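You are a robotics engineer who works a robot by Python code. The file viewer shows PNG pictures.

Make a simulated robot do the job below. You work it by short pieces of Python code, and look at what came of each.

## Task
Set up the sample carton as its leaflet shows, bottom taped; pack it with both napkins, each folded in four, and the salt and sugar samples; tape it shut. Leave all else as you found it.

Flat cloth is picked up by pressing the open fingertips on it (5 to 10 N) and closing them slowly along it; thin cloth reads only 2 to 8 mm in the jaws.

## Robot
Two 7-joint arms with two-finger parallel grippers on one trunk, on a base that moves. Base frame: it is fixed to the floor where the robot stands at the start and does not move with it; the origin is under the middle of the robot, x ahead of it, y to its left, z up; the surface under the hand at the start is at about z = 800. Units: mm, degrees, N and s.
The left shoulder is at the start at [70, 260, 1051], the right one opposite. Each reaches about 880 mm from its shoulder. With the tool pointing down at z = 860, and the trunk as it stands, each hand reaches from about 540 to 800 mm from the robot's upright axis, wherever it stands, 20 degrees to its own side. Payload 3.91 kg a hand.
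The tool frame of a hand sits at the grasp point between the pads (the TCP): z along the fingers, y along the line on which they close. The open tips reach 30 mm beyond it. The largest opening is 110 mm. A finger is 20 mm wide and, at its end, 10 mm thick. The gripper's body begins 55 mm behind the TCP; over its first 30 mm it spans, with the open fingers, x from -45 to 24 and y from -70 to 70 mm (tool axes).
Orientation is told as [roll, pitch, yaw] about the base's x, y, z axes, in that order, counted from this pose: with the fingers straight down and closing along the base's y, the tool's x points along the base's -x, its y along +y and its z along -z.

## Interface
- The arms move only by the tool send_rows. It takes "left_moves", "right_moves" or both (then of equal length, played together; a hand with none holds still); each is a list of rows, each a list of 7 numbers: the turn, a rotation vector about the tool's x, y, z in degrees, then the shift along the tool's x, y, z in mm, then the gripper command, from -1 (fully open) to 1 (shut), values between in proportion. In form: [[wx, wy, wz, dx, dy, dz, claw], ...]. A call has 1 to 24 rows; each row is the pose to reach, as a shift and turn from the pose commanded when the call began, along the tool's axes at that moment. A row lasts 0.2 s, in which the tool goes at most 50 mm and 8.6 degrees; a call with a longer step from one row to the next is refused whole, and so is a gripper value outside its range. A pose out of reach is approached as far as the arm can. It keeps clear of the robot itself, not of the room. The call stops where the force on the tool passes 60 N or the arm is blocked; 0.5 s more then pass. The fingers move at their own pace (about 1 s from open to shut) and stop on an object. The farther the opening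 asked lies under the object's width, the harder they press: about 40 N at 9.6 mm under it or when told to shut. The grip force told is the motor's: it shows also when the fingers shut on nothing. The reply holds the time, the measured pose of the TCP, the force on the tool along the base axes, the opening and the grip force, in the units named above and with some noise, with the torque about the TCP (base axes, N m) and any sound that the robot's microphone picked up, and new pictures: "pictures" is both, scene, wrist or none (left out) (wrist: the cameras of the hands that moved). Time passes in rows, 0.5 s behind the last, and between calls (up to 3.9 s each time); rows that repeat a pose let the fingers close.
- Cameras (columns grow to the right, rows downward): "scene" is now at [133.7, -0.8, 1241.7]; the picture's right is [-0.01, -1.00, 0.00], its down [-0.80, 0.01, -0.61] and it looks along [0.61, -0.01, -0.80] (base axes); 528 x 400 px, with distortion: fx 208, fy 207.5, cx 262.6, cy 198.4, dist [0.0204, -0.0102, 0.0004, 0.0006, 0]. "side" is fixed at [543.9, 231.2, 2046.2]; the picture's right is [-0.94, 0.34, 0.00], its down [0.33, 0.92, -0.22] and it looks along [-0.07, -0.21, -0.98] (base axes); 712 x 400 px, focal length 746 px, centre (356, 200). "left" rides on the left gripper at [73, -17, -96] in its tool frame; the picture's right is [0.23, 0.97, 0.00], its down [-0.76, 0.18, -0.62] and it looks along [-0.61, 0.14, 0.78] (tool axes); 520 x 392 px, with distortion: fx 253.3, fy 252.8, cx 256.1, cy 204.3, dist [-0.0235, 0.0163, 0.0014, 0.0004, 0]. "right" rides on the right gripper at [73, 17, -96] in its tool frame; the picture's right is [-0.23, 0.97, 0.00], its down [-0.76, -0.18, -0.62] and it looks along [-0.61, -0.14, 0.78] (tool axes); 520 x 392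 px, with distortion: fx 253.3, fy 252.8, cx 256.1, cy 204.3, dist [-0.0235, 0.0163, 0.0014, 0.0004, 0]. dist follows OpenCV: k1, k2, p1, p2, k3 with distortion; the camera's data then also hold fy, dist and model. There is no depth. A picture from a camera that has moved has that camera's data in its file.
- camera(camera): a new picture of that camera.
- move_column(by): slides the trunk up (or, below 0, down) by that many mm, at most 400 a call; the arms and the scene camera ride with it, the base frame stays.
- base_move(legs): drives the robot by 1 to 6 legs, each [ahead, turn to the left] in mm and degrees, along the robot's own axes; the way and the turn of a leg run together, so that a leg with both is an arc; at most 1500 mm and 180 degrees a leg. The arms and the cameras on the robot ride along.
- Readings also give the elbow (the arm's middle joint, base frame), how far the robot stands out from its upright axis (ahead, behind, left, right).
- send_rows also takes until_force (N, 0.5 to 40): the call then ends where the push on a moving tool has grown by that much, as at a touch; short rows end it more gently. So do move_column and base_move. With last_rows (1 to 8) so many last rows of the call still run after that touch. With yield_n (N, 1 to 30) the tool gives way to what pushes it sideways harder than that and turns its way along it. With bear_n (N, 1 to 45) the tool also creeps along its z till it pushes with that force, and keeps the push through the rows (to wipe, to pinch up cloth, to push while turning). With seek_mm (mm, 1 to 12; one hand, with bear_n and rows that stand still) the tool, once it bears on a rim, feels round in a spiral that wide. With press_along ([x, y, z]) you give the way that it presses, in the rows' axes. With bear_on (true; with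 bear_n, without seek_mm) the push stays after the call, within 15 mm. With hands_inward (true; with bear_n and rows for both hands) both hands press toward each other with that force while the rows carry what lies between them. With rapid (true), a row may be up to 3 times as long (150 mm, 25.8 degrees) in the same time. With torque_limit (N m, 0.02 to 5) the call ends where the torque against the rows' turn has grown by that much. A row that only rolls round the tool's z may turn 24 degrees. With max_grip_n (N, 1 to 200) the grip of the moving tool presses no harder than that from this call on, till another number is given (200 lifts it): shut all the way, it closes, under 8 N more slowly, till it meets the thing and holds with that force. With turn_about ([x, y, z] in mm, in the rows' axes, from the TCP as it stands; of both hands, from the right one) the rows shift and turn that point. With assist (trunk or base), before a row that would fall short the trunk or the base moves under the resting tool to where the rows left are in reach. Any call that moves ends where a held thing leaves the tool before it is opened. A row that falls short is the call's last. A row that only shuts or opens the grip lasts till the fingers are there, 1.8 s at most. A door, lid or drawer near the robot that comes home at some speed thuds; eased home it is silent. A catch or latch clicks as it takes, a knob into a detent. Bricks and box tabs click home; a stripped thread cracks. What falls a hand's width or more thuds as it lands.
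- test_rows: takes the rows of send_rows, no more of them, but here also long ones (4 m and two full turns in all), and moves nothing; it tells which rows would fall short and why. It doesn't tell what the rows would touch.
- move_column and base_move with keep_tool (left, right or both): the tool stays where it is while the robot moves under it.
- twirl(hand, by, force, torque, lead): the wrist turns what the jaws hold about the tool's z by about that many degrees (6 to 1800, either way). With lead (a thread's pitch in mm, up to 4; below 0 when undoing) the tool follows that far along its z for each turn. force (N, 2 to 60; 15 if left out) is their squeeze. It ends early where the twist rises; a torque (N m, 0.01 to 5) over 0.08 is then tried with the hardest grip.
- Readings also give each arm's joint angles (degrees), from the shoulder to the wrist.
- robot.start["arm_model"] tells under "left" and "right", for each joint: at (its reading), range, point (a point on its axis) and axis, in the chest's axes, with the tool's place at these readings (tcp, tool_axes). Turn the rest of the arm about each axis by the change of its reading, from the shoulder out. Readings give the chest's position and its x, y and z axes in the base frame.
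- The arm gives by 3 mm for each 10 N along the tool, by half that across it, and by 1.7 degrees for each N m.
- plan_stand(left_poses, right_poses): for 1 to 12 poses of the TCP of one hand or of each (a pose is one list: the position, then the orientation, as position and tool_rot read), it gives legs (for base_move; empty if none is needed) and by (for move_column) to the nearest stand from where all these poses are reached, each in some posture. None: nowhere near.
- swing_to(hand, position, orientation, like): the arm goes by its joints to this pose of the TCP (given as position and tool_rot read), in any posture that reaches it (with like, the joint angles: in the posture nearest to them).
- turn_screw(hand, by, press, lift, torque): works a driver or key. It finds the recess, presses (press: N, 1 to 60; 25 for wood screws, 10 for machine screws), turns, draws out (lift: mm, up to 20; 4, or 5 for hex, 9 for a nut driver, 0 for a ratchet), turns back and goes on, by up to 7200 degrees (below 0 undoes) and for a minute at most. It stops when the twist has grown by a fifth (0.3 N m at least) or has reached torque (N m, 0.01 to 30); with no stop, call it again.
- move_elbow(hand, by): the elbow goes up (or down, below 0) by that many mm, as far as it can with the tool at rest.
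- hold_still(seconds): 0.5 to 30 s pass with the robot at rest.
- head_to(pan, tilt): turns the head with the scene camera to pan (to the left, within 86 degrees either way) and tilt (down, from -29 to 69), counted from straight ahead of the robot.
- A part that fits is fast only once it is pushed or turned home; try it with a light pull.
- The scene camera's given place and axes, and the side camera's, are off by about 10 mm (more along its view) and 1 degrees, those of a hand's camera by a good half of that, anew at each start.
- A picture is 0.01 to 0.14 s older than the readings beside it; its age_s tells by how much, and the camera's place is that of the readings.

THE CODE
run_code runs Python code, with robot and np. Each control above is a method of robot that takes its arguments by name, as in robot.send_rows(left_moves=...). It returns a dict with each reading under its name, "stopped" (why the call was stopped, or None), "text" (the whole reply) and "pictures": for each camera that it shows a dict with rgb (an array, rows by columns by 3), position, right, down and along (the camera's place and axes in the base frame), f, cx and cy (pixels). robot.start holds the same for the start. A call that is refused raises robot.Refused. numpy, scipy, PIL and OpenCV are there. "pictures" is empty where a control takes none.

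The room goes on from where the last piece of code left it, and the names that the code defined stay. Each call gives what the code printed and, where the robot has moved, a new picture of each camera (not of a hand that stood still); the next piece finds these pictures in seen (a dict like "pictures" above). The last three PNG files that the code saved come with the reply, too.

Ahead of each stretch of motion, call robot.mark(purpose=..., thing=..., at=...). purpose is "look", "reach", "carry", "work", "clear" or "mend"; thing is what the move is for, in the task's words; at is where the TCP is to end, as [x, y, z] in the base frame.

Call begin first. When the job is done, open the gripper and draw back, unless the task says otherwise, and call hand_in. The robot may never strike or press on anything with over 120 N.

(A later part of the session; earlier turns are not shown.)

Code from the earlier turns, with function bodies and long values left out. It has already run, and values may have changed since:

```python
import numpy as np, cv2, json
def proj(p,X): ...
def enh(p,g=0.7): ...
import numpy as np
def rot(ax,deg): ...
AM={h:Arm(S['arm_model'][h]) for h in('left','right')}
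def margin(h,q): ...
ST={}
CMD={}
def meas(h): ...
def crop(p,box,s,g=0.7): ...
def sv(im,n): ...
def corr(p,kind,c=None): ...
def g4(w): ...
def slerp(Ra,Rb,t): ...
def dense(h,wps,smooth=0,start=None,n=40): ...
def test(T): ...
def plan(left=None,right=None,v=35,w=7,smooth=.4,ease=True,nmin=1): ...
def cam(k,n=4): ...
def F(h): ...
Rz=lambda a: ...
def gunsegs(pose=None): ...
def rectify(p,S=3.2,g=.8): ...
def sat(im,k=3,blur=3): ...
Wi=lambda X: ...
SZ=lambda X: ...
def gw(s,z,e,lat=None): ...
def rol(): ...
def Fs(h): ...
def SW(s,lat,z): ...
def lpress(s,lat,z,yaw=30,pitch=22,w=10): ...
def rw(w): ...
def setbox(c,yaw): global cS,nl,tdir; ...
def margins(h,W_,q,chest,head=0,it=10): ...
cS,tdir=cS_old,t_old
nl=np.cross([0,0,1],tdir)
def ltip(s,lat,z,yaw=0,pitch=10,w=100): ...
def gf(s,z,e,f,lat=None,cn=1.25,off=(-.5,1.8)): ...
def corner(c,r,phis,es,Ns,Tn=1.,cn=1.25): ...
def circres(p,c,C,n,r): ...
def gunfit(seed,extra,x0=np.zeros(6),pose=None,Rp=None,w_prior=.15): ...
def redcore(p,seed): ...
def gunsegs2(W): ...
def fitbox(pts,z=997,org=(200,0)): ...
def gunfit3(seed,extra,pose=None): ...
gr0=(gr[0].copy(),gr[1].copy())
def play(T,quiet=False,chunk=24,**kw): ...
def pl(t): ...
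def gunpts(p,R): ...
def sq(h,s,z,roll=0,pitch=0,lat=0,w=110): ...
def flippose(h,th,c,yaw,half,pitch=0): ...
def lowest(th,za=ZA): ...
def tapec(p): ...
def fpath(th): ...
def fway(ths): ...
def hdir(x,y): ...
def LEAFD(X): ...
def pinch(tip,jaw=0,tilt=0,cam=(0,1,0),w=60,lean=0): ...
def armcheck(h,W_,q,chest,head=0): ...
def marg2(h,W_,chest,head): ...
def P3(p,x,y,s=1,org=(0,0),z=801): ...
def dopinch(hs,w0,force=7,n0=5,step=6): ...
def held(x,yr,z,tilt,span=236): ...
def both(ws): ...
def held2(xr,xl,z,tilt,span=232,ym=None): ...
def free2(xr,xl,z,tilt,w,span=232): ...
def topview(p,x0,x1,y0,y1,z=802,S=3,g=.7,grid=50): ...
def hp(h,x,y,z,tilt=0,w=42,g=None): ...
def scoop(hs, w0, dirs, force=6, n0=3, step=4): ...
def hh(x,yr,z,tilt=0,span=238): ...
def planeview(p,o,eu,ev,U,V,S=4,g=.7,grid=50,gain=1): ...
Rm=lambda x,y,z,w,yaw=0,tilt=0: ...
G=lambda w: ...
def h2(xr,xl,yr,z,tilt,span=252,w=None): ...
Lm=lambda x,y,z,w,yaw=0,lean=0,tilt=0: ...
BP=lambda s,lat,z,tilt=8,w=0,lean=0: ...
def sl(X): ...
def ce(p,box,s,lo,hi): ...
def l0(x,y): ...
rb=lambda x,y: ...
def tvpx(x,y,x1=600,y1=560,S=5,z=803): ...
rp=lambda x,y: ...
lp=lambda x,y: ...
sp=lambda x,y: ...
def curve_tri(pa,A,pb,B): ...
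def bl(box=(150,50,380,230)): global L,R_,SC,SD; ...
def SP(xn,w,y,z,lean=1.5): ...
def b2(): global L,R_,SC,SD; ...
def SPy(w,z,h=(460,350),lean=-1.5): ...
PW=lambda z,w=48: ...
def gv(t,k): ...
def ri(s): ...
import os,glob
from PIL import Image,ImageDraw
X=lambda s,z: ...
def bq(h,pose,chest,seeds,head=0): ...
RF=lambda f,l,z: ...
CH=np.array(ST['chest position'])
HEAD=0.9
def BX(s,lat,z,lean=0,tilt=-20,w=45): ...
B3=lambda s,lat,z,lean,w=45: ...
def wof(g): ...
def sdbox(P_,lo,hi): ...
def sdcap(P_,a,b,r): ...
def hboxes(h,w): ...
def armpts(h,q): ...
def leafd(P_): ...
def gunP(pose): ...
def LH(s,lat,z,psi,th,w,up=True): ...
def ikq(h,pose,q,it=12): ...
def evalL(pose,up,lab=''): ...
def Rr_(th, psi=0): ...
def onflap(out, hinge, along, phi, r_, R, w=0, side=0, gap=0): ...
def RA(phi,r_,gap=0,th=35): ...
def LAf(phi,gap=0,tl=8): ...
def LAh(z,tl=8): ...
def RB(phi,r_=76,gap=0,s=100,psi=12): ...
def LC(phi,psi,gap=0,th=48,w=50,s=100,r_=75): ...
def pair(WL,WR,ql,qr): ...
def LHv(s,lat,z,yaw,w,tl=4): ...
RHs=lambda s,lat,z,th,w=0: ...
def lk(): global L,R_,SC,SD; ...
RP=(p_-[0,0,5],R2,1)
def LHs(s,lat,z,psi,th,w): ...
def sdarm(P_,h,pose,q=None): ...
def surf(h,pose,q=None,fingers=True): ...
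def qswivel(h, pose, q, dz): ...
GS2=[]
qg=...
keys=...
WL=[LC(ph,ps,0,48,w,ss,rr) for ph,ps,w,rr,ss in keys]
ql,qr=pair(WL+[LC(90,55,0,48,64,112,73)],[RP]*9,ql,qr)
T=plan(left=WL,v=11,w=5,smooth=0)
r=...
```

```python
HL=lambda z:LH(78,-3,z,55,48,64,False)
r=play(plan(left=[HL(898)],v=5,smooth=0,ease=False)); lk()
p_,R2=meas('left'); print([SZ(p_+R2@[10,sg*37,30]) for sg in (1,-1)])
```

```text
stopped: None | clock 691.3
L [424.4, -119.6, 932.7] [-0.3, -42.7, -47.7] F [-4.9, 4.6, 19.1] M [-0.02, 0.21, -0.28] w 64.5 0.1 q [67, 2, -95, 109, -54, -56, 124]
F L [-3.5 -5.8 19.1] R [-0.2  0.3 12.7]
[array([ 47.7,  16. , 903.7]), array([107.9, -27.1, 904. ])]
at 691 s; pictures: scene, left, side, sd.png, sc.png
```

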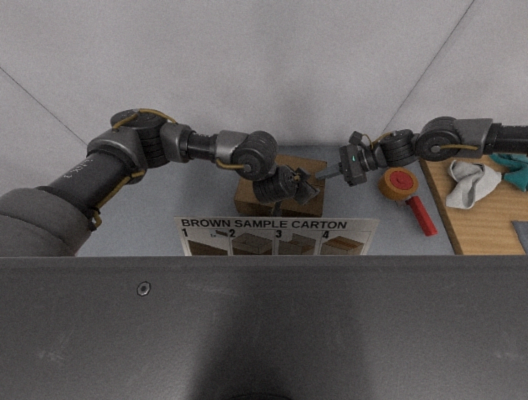

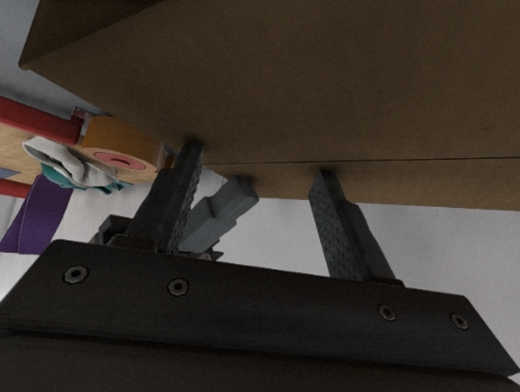

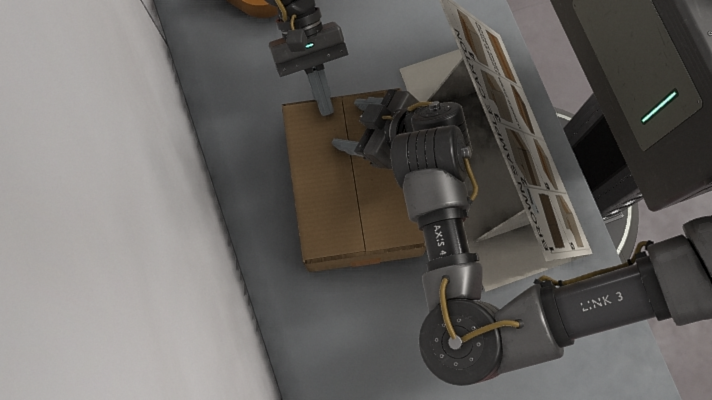

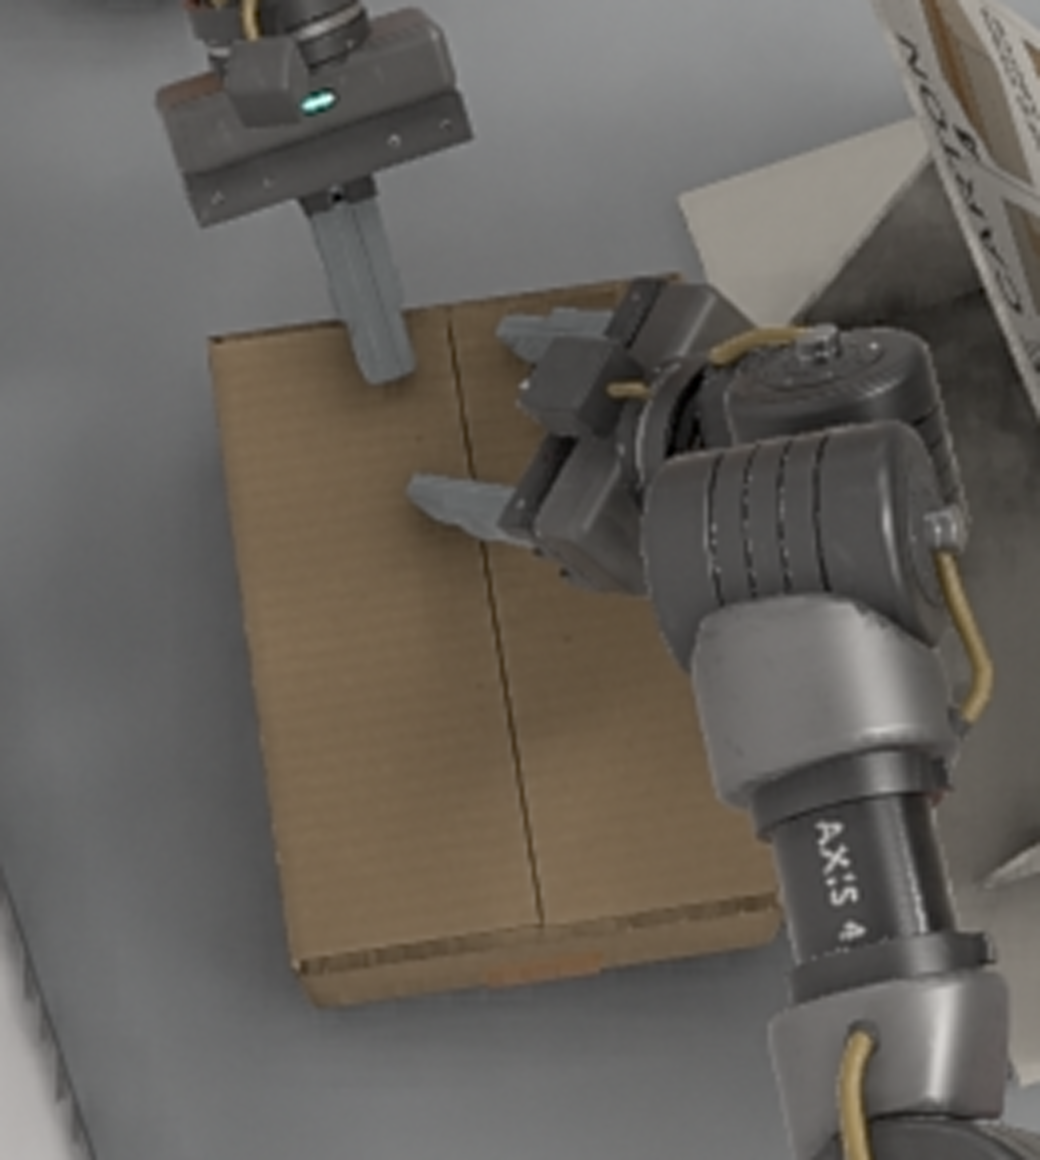

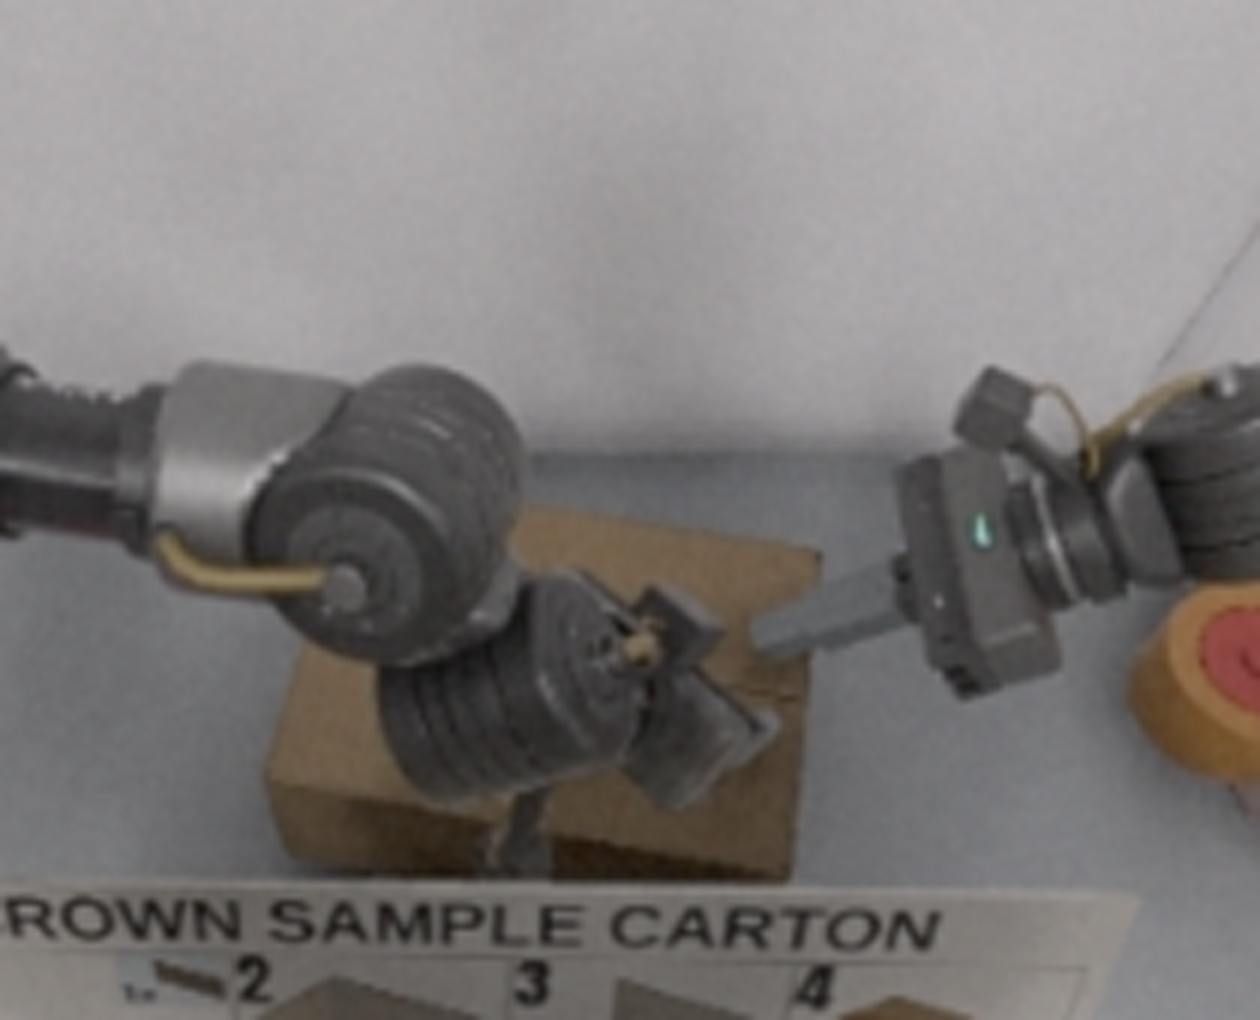

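```python
SD=cam('side',6); org=(230,20)
A_=P3(SD,449,307,4,org,904); B_=P3(SD,543,926,4,org,904); print(A_,B_,SZ(A_),SZ(B_),np.linalg.norm(A_-B_))
print([SZ(P3(SD,*xy,4,org,904)) for xy in [(209,340),(296,960),(676,274)]])
HL2=LH(76.3,-5.6,897.5,55,48,64,False)
p_,R2=RP[:2]
robot.mark(purpose="clear",thing="carton's far top flap",at=(p_+[0,0,40]).tolist())
r=play({'left':[HL2]*3,'right':[RP,(p_+[0,0,6],R2,1),(p_+[0,0,14]+tdir*6,R2,1)]})
lk()
```

```text
[ 430. -184.  904.] [480.4  67.8 904. ] [131.9   3.2 904. ] [-124.9   -1.2  904. ] 256.7944703454496
[array([130.7, 101.5, 904. ]), array([-125.5,   95.1,  904. ]), array([133.7, -90.2, 904. ])]
stopped: None | clock 692.9
L [424.3, -119.5, 932.7] [-0.2, -42.9, -47.7] F [-1.9, 0.3, 19.2] M [-0.09, 0.09, -0.29] w 64.5 0.0 q [67, 2, -95, 110, -54, -56, 124]
R [463.2, -194.2, 938.8] [0.2, 51.7, -90.0] F [0.4, 0.2, 0.6] M [-0.13, 0.05, 0.01] w 0.0 31.0 q [82, 54, -116, 108, -18, 18, -126]
F L [ 0.1 -1.9 19.2] R [-0.3  0.3  0.6]
at 693 s; pictures: scene, right, side, sd.png, sc.png
```

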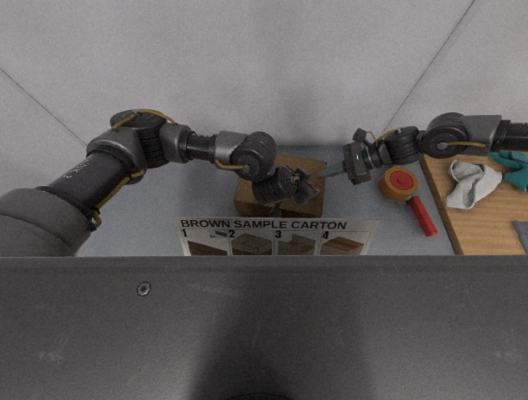

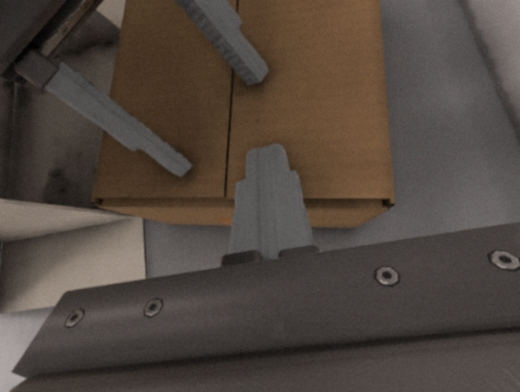

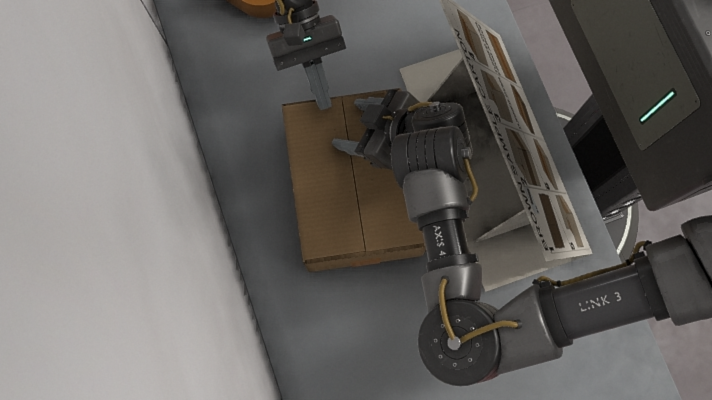

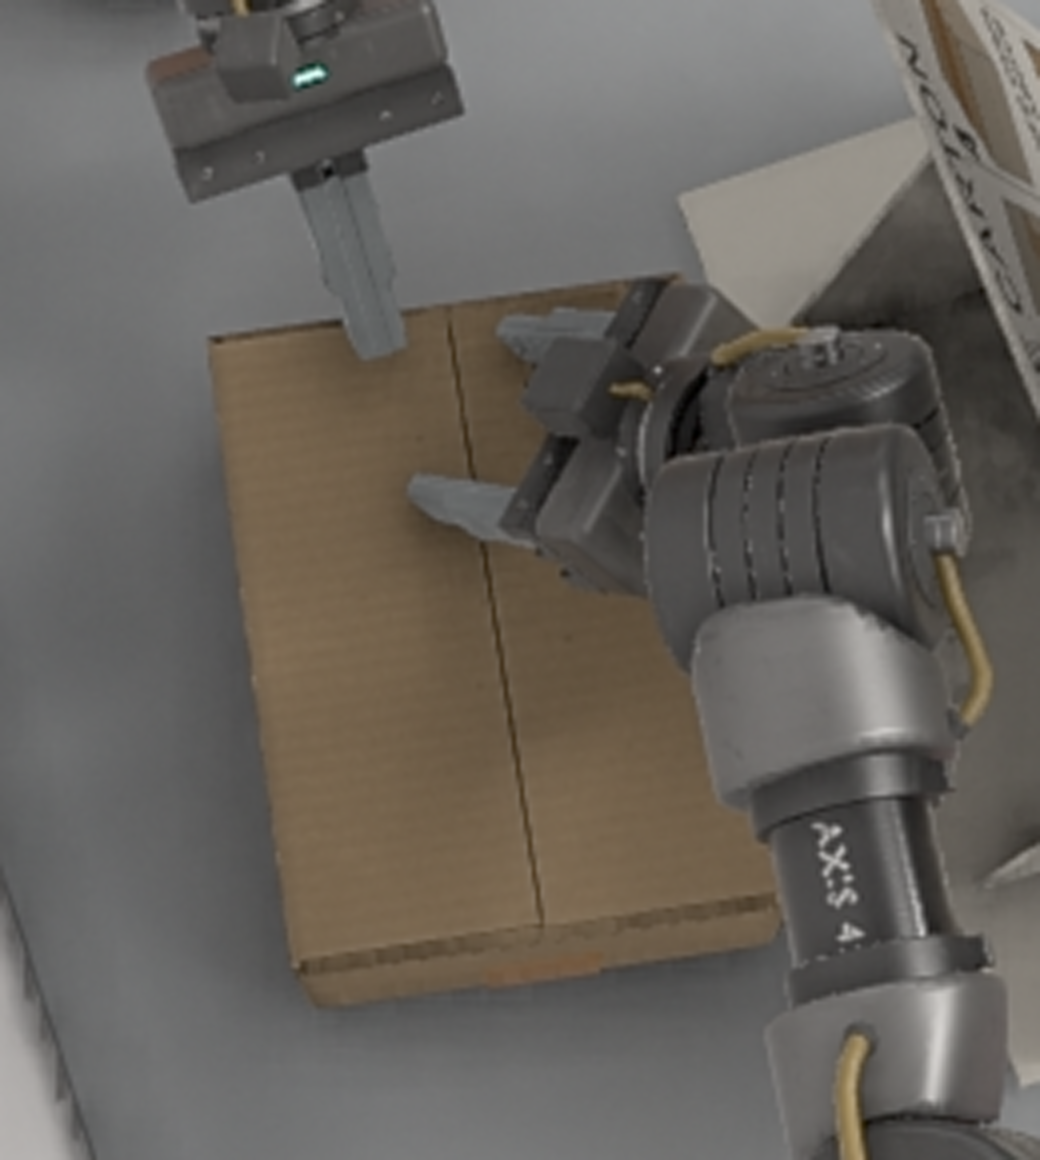

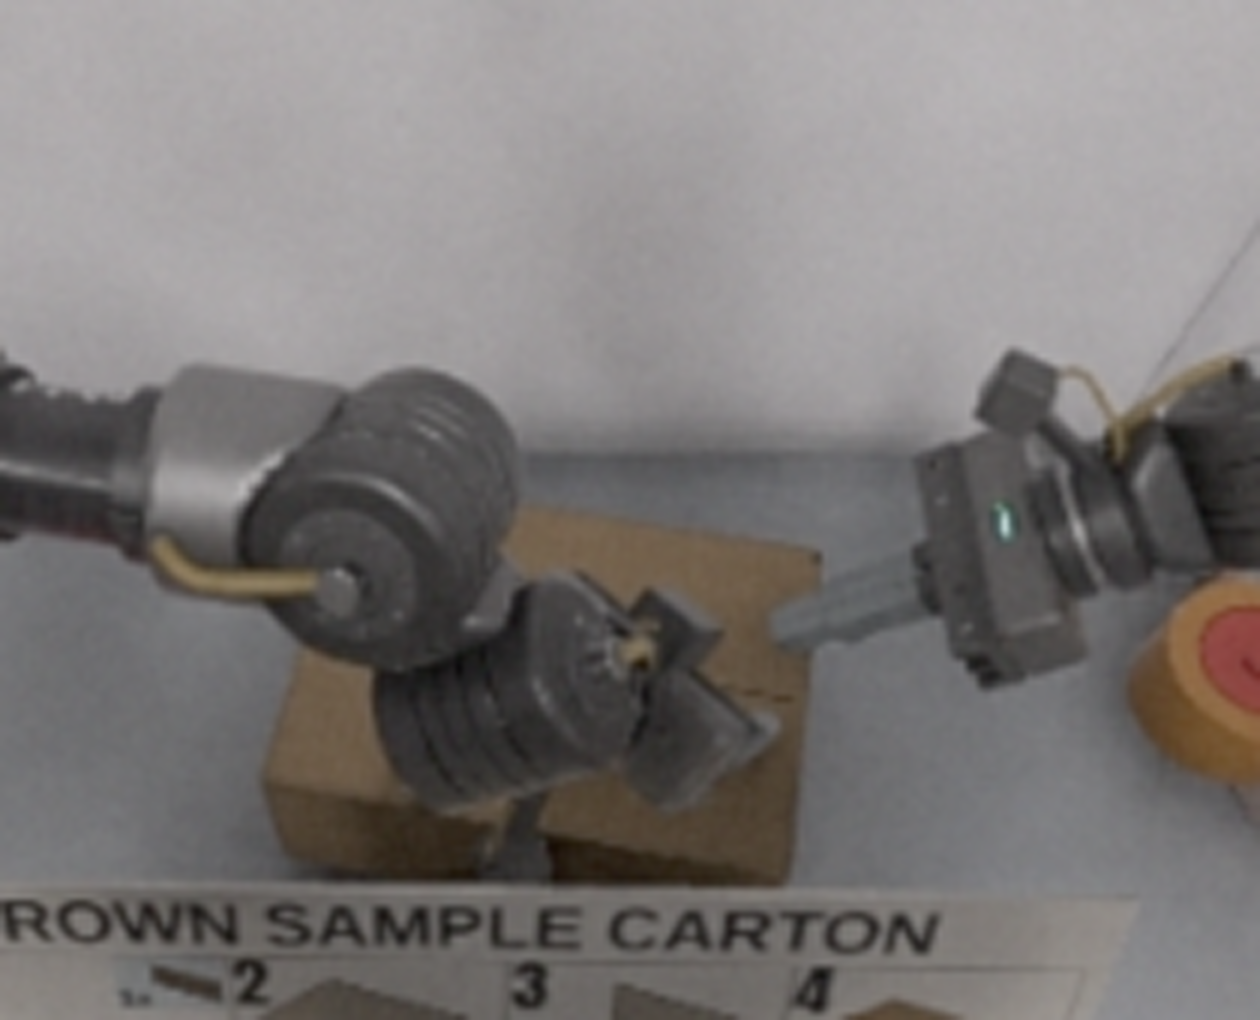

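```python
R_=cam('right',6); L=cam('left',4)
sv(crop(R_,(70,130,420,240),5),'r.png')
def boxview(p,s0,s1,l0,l1,z,S=5):
    ss=np.arange(s0,s1,1/S); ls=np.arange(l1,l0,-1/S); Sg,Lg=np.meshgrid(ss,ls); Pw=cS+Sg.reshape(-1,1)*tdir+Lg.reshape(-1,1)*nl+[0,0,z]
    uv=proj(p,Pw).reshape(*Sg.shape,2).astype(np.float32); c_=Pw-np.array(p['position']); bad=((c_@np.array(p['along']))<.45*np.linalg.norm(c_,axis=1)).reshape(Sg.shape); uv[bad]=-9
    im=Image.fromarray(np.clip(cv2.remap(enh(p,.7).astype(np.float32),uv[...,0],uv[...,1],cv2.INTER_CUBIC),0,255).astype(np.uint8)); d=ImageDraw.Draw(im)
    for s in range(int(np.ceil(s0/20))*20,int(s1)+1,20):
        d.text(((s-s0)*S+2,2),str(s),fill='yellow')
        for l in range(int(np.ceil(l0/20))*20,int(l1)+1,20):
            u,v=(s-s0)*S,(l1-l)*S; d.line([u-3,v,u+3,v],fill='cyan'); d.line([u,v-3,u,v+3],fill='cyan')
    for l in range(int(np.ceil(l0/20))*20,int(l1)+1,20): d.text((2,(l1-l)*S-10),str(l),fill='yellow')
    return np.array(im)
sv(np.hstack([boxview(R_,20,160,-110,110,904,4),boxview(SD,-150,160,-110,110,904,4)]),'a.png')
```

```text
at 693 s; pictures: r.png, a.png
```

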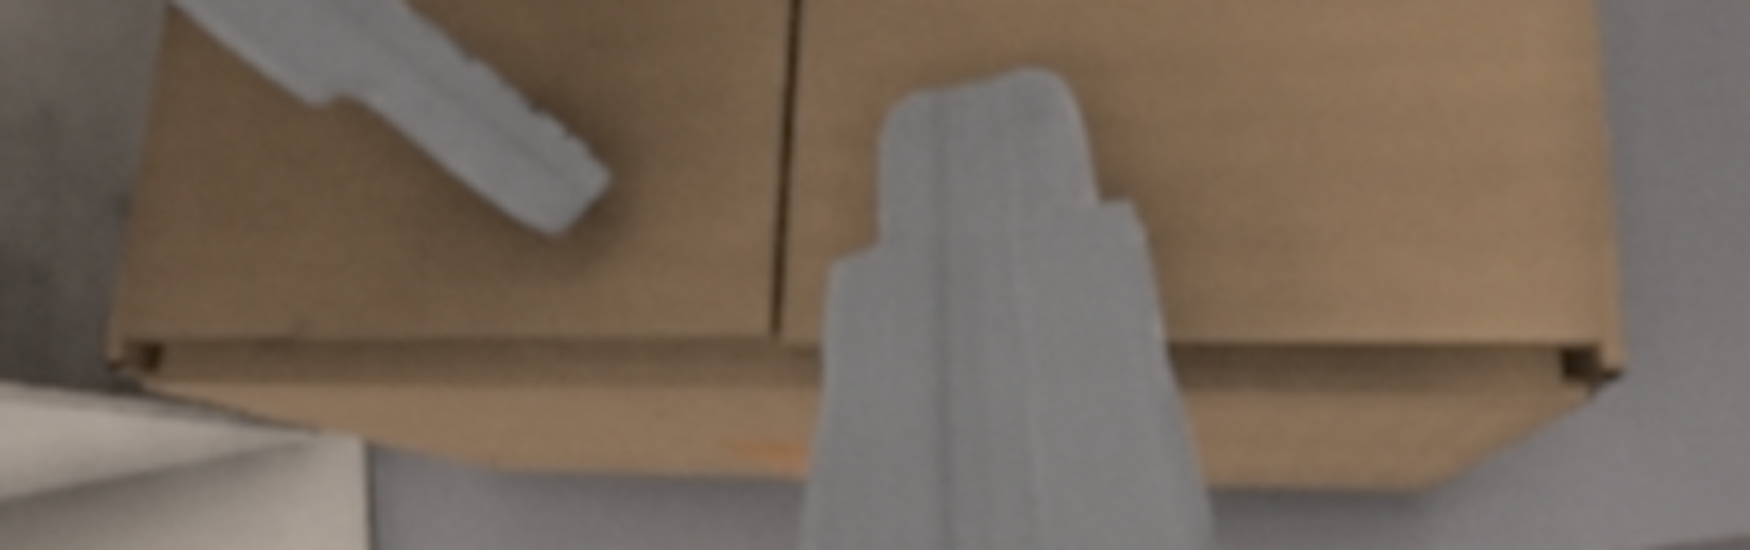

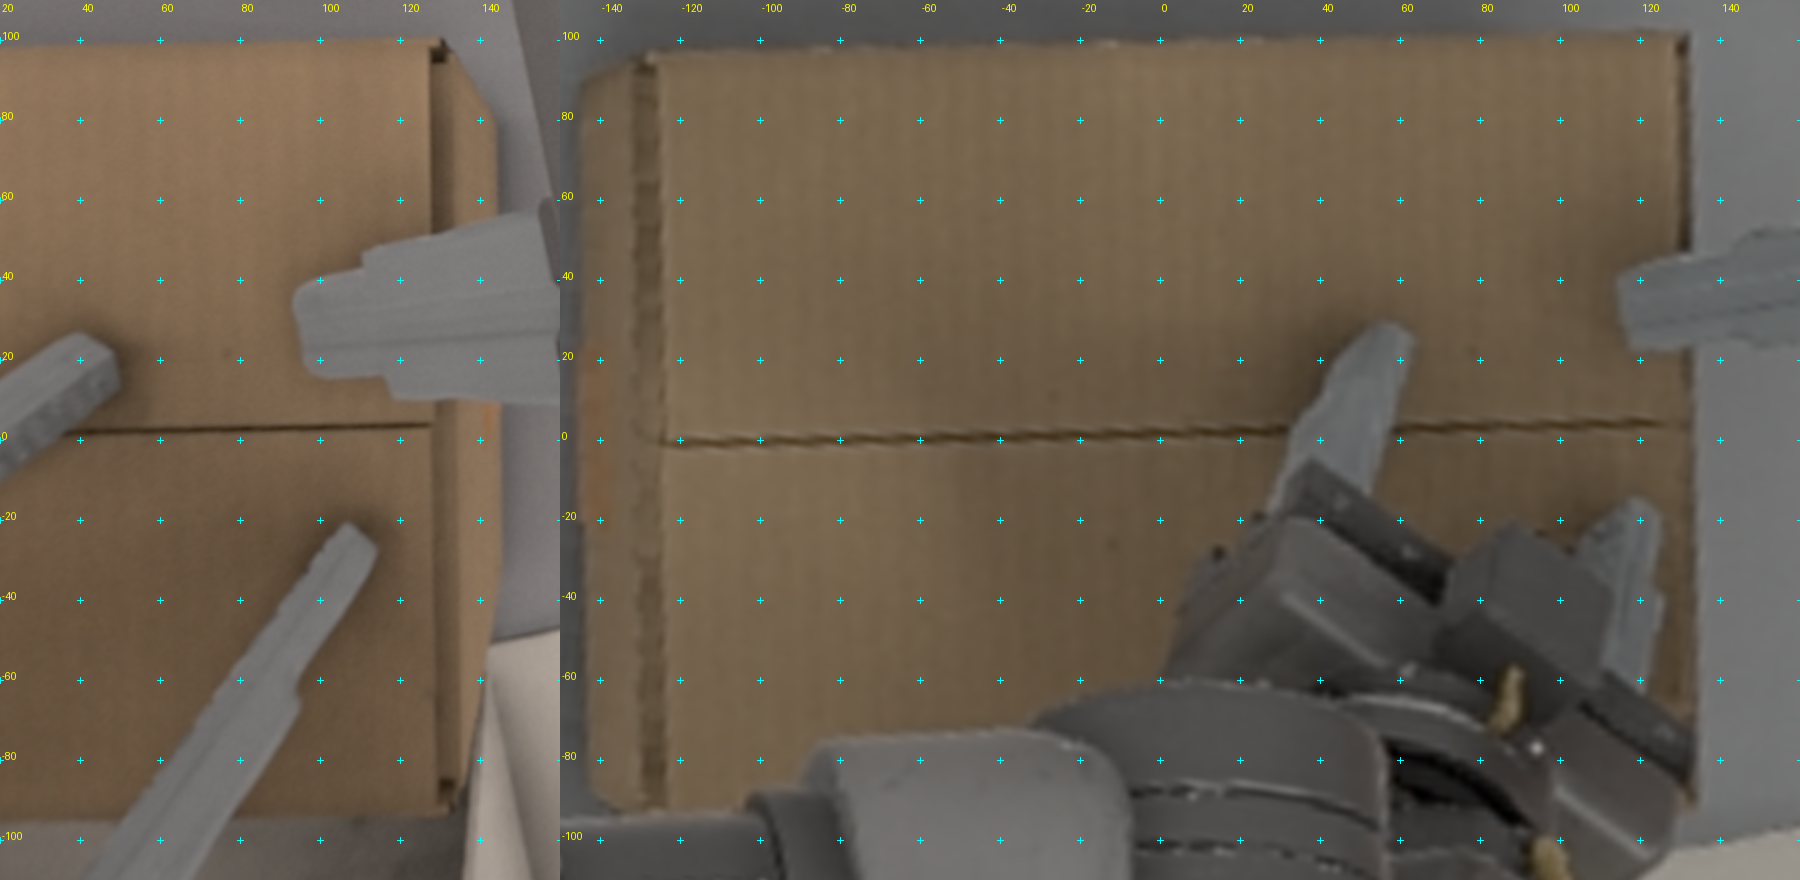

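```python
c_new=SW(1.5,1.3,0); setbox(c_new[:2],-11.2); print(cS)
TOP=904.
gR=Rz(-.5)@gr0[1]; gP=np.array([394.5,-503.2,838.3])
WR=[(np.array([455,-250,975.]),slerp(CMD['right'][1],gR,.2),g4(20)),(np.array([410,-420,985.]),slerp(CMD['right'][1],gR,.75),g4(55)),(gP+[-14,0,92],gR,g4(58))]
qr=np.array(ST['right_joint angles']); ql=np.array(ST['left_joint angles'])
D_=dense('right',WR,0,None,2)[1:]+[(gP,gR,g4(42))]
pair([HL2]*len(D_),D_,ql,qr)
T=plan(right=WR,v=34,w=8)
r=test(T)
if 'every row' in r['text']:
    robot.mark(purpose="reach",thing="tape gun",at=gP.tolist())
    r=play(T); print(Fs('left'))
    R_=cam('right',4); sv(topview(R_,280,640,-580,-380,z=850,S=4,grid=20),'a.png')
```

```text
[456.  -56.2   0. ]
L [ 79.  -2. 904.] 25 [60, 3, -88, 108, -59, -59, 119] leaf 18 | R [138.  34. 939.] 30 [58, 62, -80, 114, -37, 11, -126] leaf 123 | gap 53
L [ 79.  -2. 904.] 25 [60, 3, -88, 108, -59, -59, 119] leaf 18 | R [167.  38. 956.] 26 [53, 68, -72, 118, -37, 7, -121] leaf 118 | gap 77
L [ 79.  -2. 904.] 25 [60, 3, -88, 108, -59, -59, 119] leaf 18 | R [258.  41. 960.] 18 [23, 81, -47, 126, -28, -4, -112] leaf 125 | gap 140
L [ 79.  -2. 904.] 25 [60, 3, -88, 108, -59, -59, 119] leaf 18 | R [351.  42. 964.] 14 [13, 96, -54, 130, -5, -13, -103] leaf 163 | gap 215
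L [ 79.  -2. 904.] 25 [60, 3, -88, 108, -59, -59, 119] leaf 18 | R [398.  38. 937.] 16 [7, 98, -59, 128, 8, -18, -102] leaf 188 | gap 251
L [ 79.  -2. 904.] 25 [60, 3, -88, 108, -59, -59, 119] leaf 18 | R [446.  33. 909.] 20 [2, 97, -63, 124, 17, -22, -100] leaf 215 | gap 289
L [ 79.  -2. 904.] 25 [60, 3, -88, 108, -59, -59, 119] leaf 18 | R [443.  46. 817.] 33 [4, 83, -66, 111, 17, -19, -106] leaf 236 | gap 277
TEST 13 rows: every row is in reach
stopped: None | clock 696.1
R [381.2, -504.5, 929.8] [0.2, 45.3, -171.0] F [-0.1, 0.1, 0.7] M [-0.04, 0.07, -0.02] w 58.1 0.1 q [77, 98, -127, 124, 4, -22, -102]
[-0.5 -1.6 19.4]
at 696 s; pictures: scene, right, side, a.png
```

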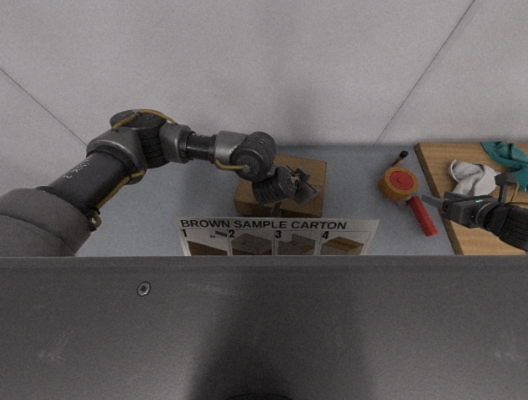

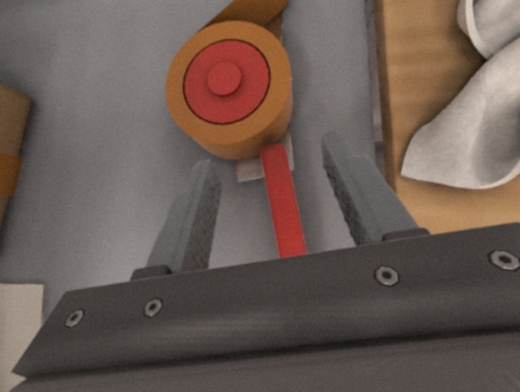

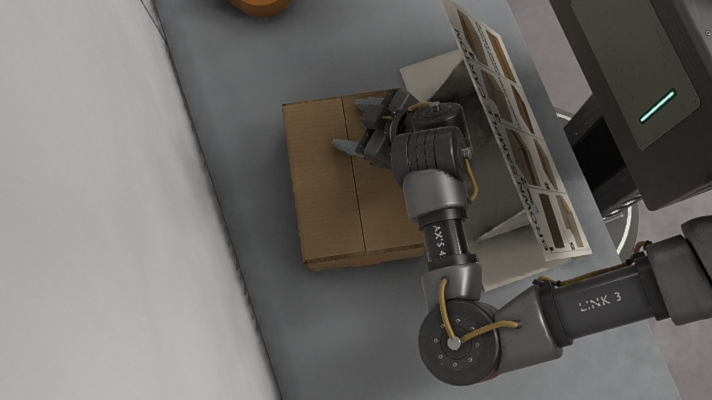

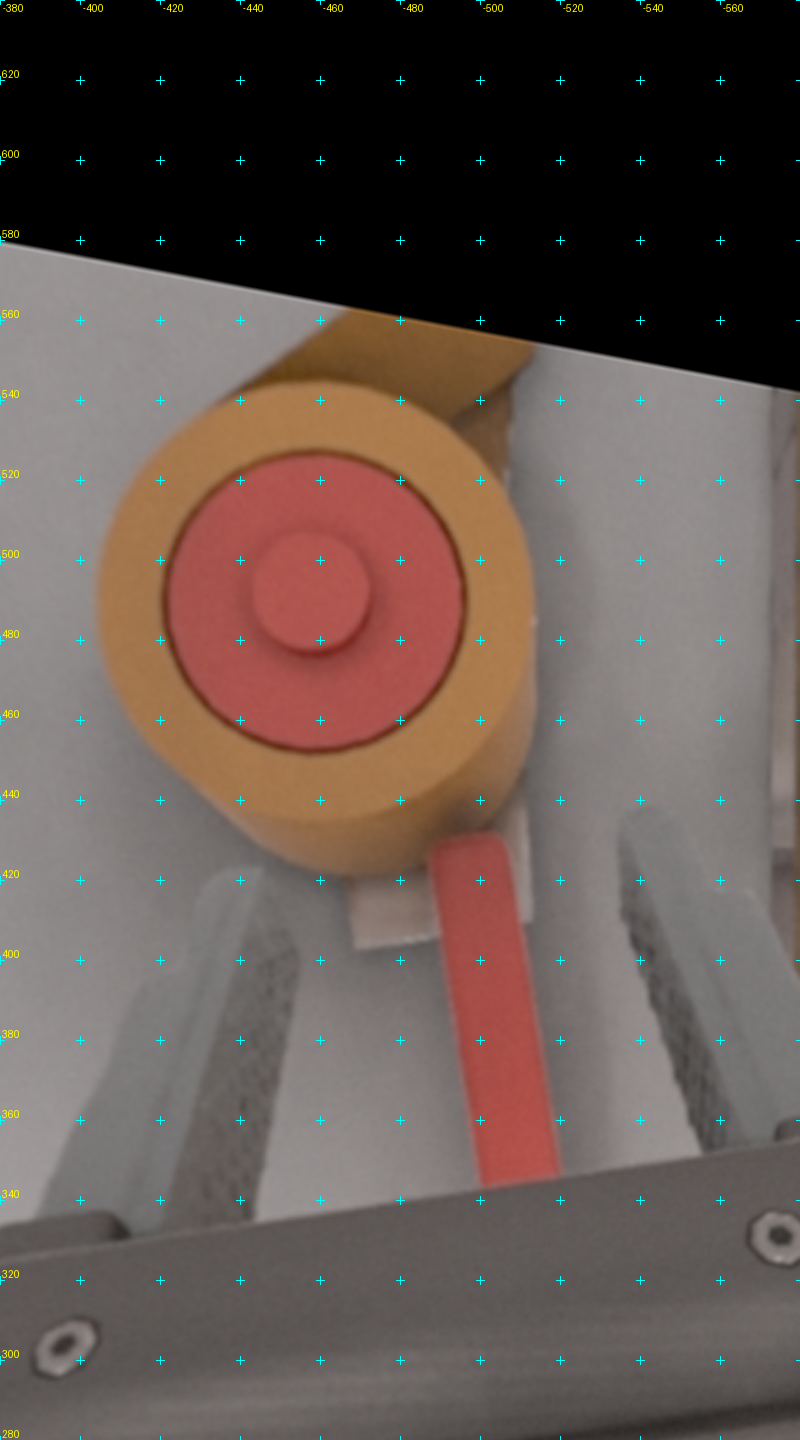

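```python
gP=np.array([394.3,-503.0,838.3])
r=play(plan(right=[(gP+[-6,0,30],gR,g4(48)),(gP,gR,g4(42))],v=24),quiet=True)
r=play({'right':[(gP,gR,1)]*2})
GHOME2=meas('right')
R_=cam('right',5); sv(crop(R_,(0,0,520,392),3),'r.png')
```

```text
NOTE ['left_mean force: [-1.54, 1.0, 19.37]', 'right_mean force: [-0.26, 0.08, 0.6]']
stopped: None | clock 698.9
R [395.2, -504.7, 837.9] [0.2, 45.1, -170.7] F [0.4, -0.4, 0.6] M [0.03, 0.3, 0.0] w 21.8 40.4 q [56, 82, -125, 110, 25, -20, -103]
at 699 s; pictures: scene, right, side, r.png
```

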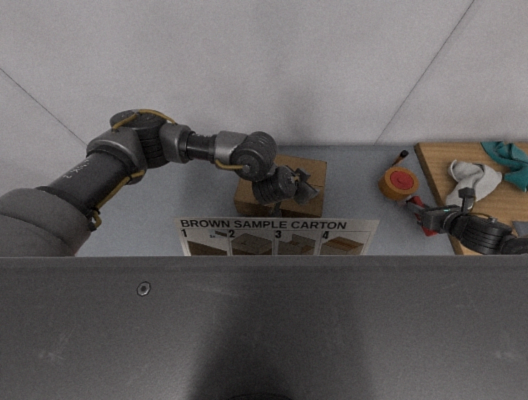

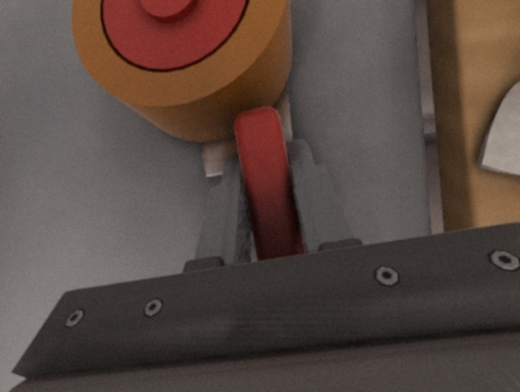

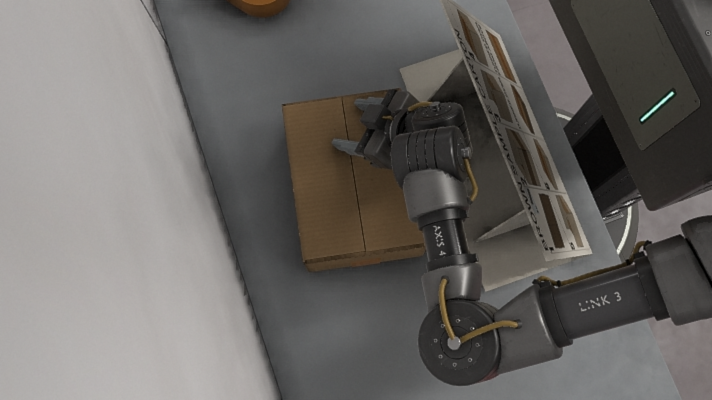

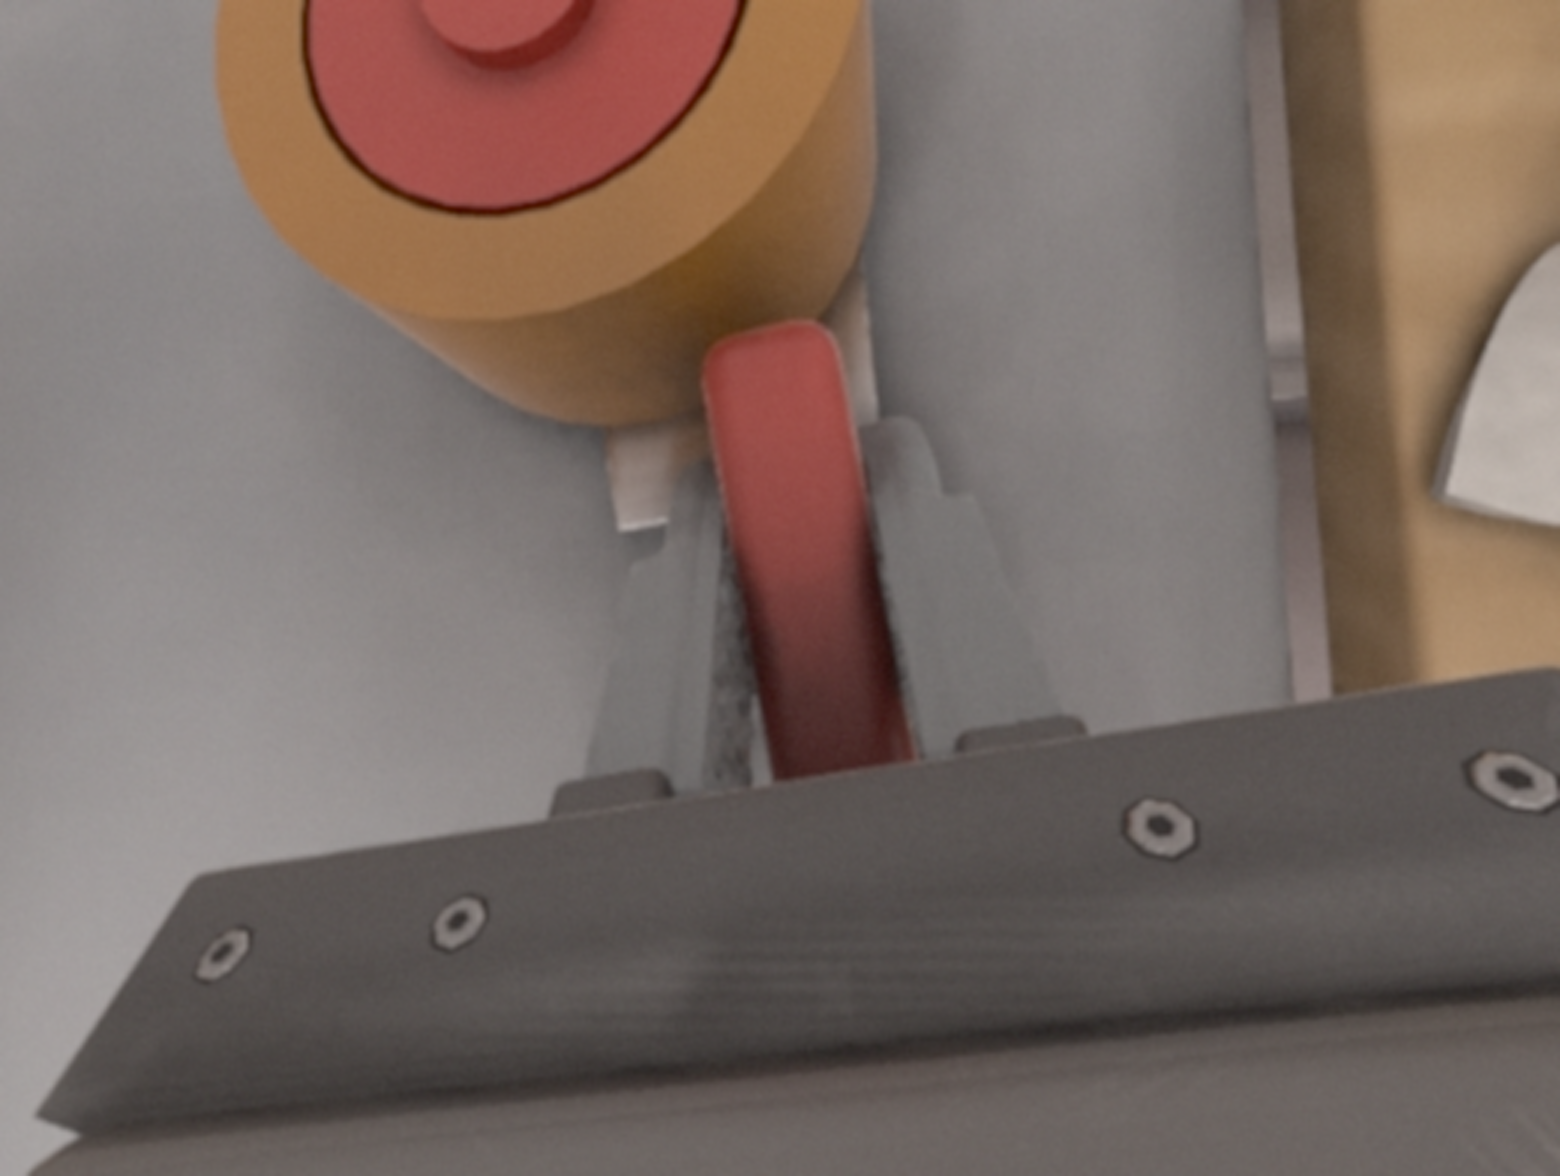

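```python
import json
x_,_=gunfit3((125,25),[])
# find the earlier picture taken at the first grip
cands=[]
for fn in sorted(glob.glob('pics/*_right.json')):
    j=json.load(open(fn)); 
    if 'position' in j and np.linalg.norm(np.array(j['position'])-np.array(R_['position']))<12: cands.append((fn,np.round(j['position'],1).tolist()))
print(len(cands),cands[:14])
```

```text
fit [ 1.2 -2.2 -0.7] res [-0.4 -0.1] 0.17
9 [('pics/2165_right.json', [381.4, -522.7, 956.6]), ('pics/2166_right.json', [381.4, -522.7, 956.6]), ('pics/2167_right.json', [381.4, -522.7, 956.6]), ('pics/2168_right.json', [381.4, -522.7, 956.6]), ('pics/2169_right.json', [381.4, -522.7, 956.6]), ('pics/2170_right.json', [381.4, -522.7, 956.6]), ('pics/829_right.json', [384.2, -522.6, 956.9]), ('pics/830_right.json', [384.2, -522.6, 956.9]), ('pics/831_right.json', [384.2, -522.6, 956.9])]
at 699 s; pictures: none, as the robot has not moved
```

```python
j=json.load(open('pics/829_right.json')); print({k:v for k,v in j.items() if k not in('rgb',)})
Rnow=R_
old=dict(j); old['rgb']=np.mean([np.array(Image.open(f'pics/{k}_right.png').convert('RGB'),float) for k in (829,830,831)],0)
for k in ('position','right','down','along'): old[k]=np.array(old[k],float)
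for k,v in Rnow.items():
    if k not in old: old[k]=v
R_=corr(old,'right'); xo,_=gunfit3((125,25),[],pose=gr0); R_=Rnow
sv(np.hstack([crop(corr(old,'right'),(60,0,360,200),3),crop(Rnow,(60,0,360,200),3)]),'r.png')
```

```text
{'position': [384.2, -522.6, 956.9], 'right': [0.0058, -0.9866, -0.1629], 'down': [-0.995, 0.0105, -0.0995], 'along': [0.0999, 0.1626, -0.9816], 'f': 253.3, 'cx': 256.1, 'cy': 204.3, 'fy': 252.8, 'dist': [-0.0235, 0.0163, 0.0014, 0.0004, 0], 'model': 'radial', 'age_s': 0.074}
fit [ 1.  -0.8  0.9] res [-0.2  0.2] 0.14
at 699 s; pictures: r.png
```

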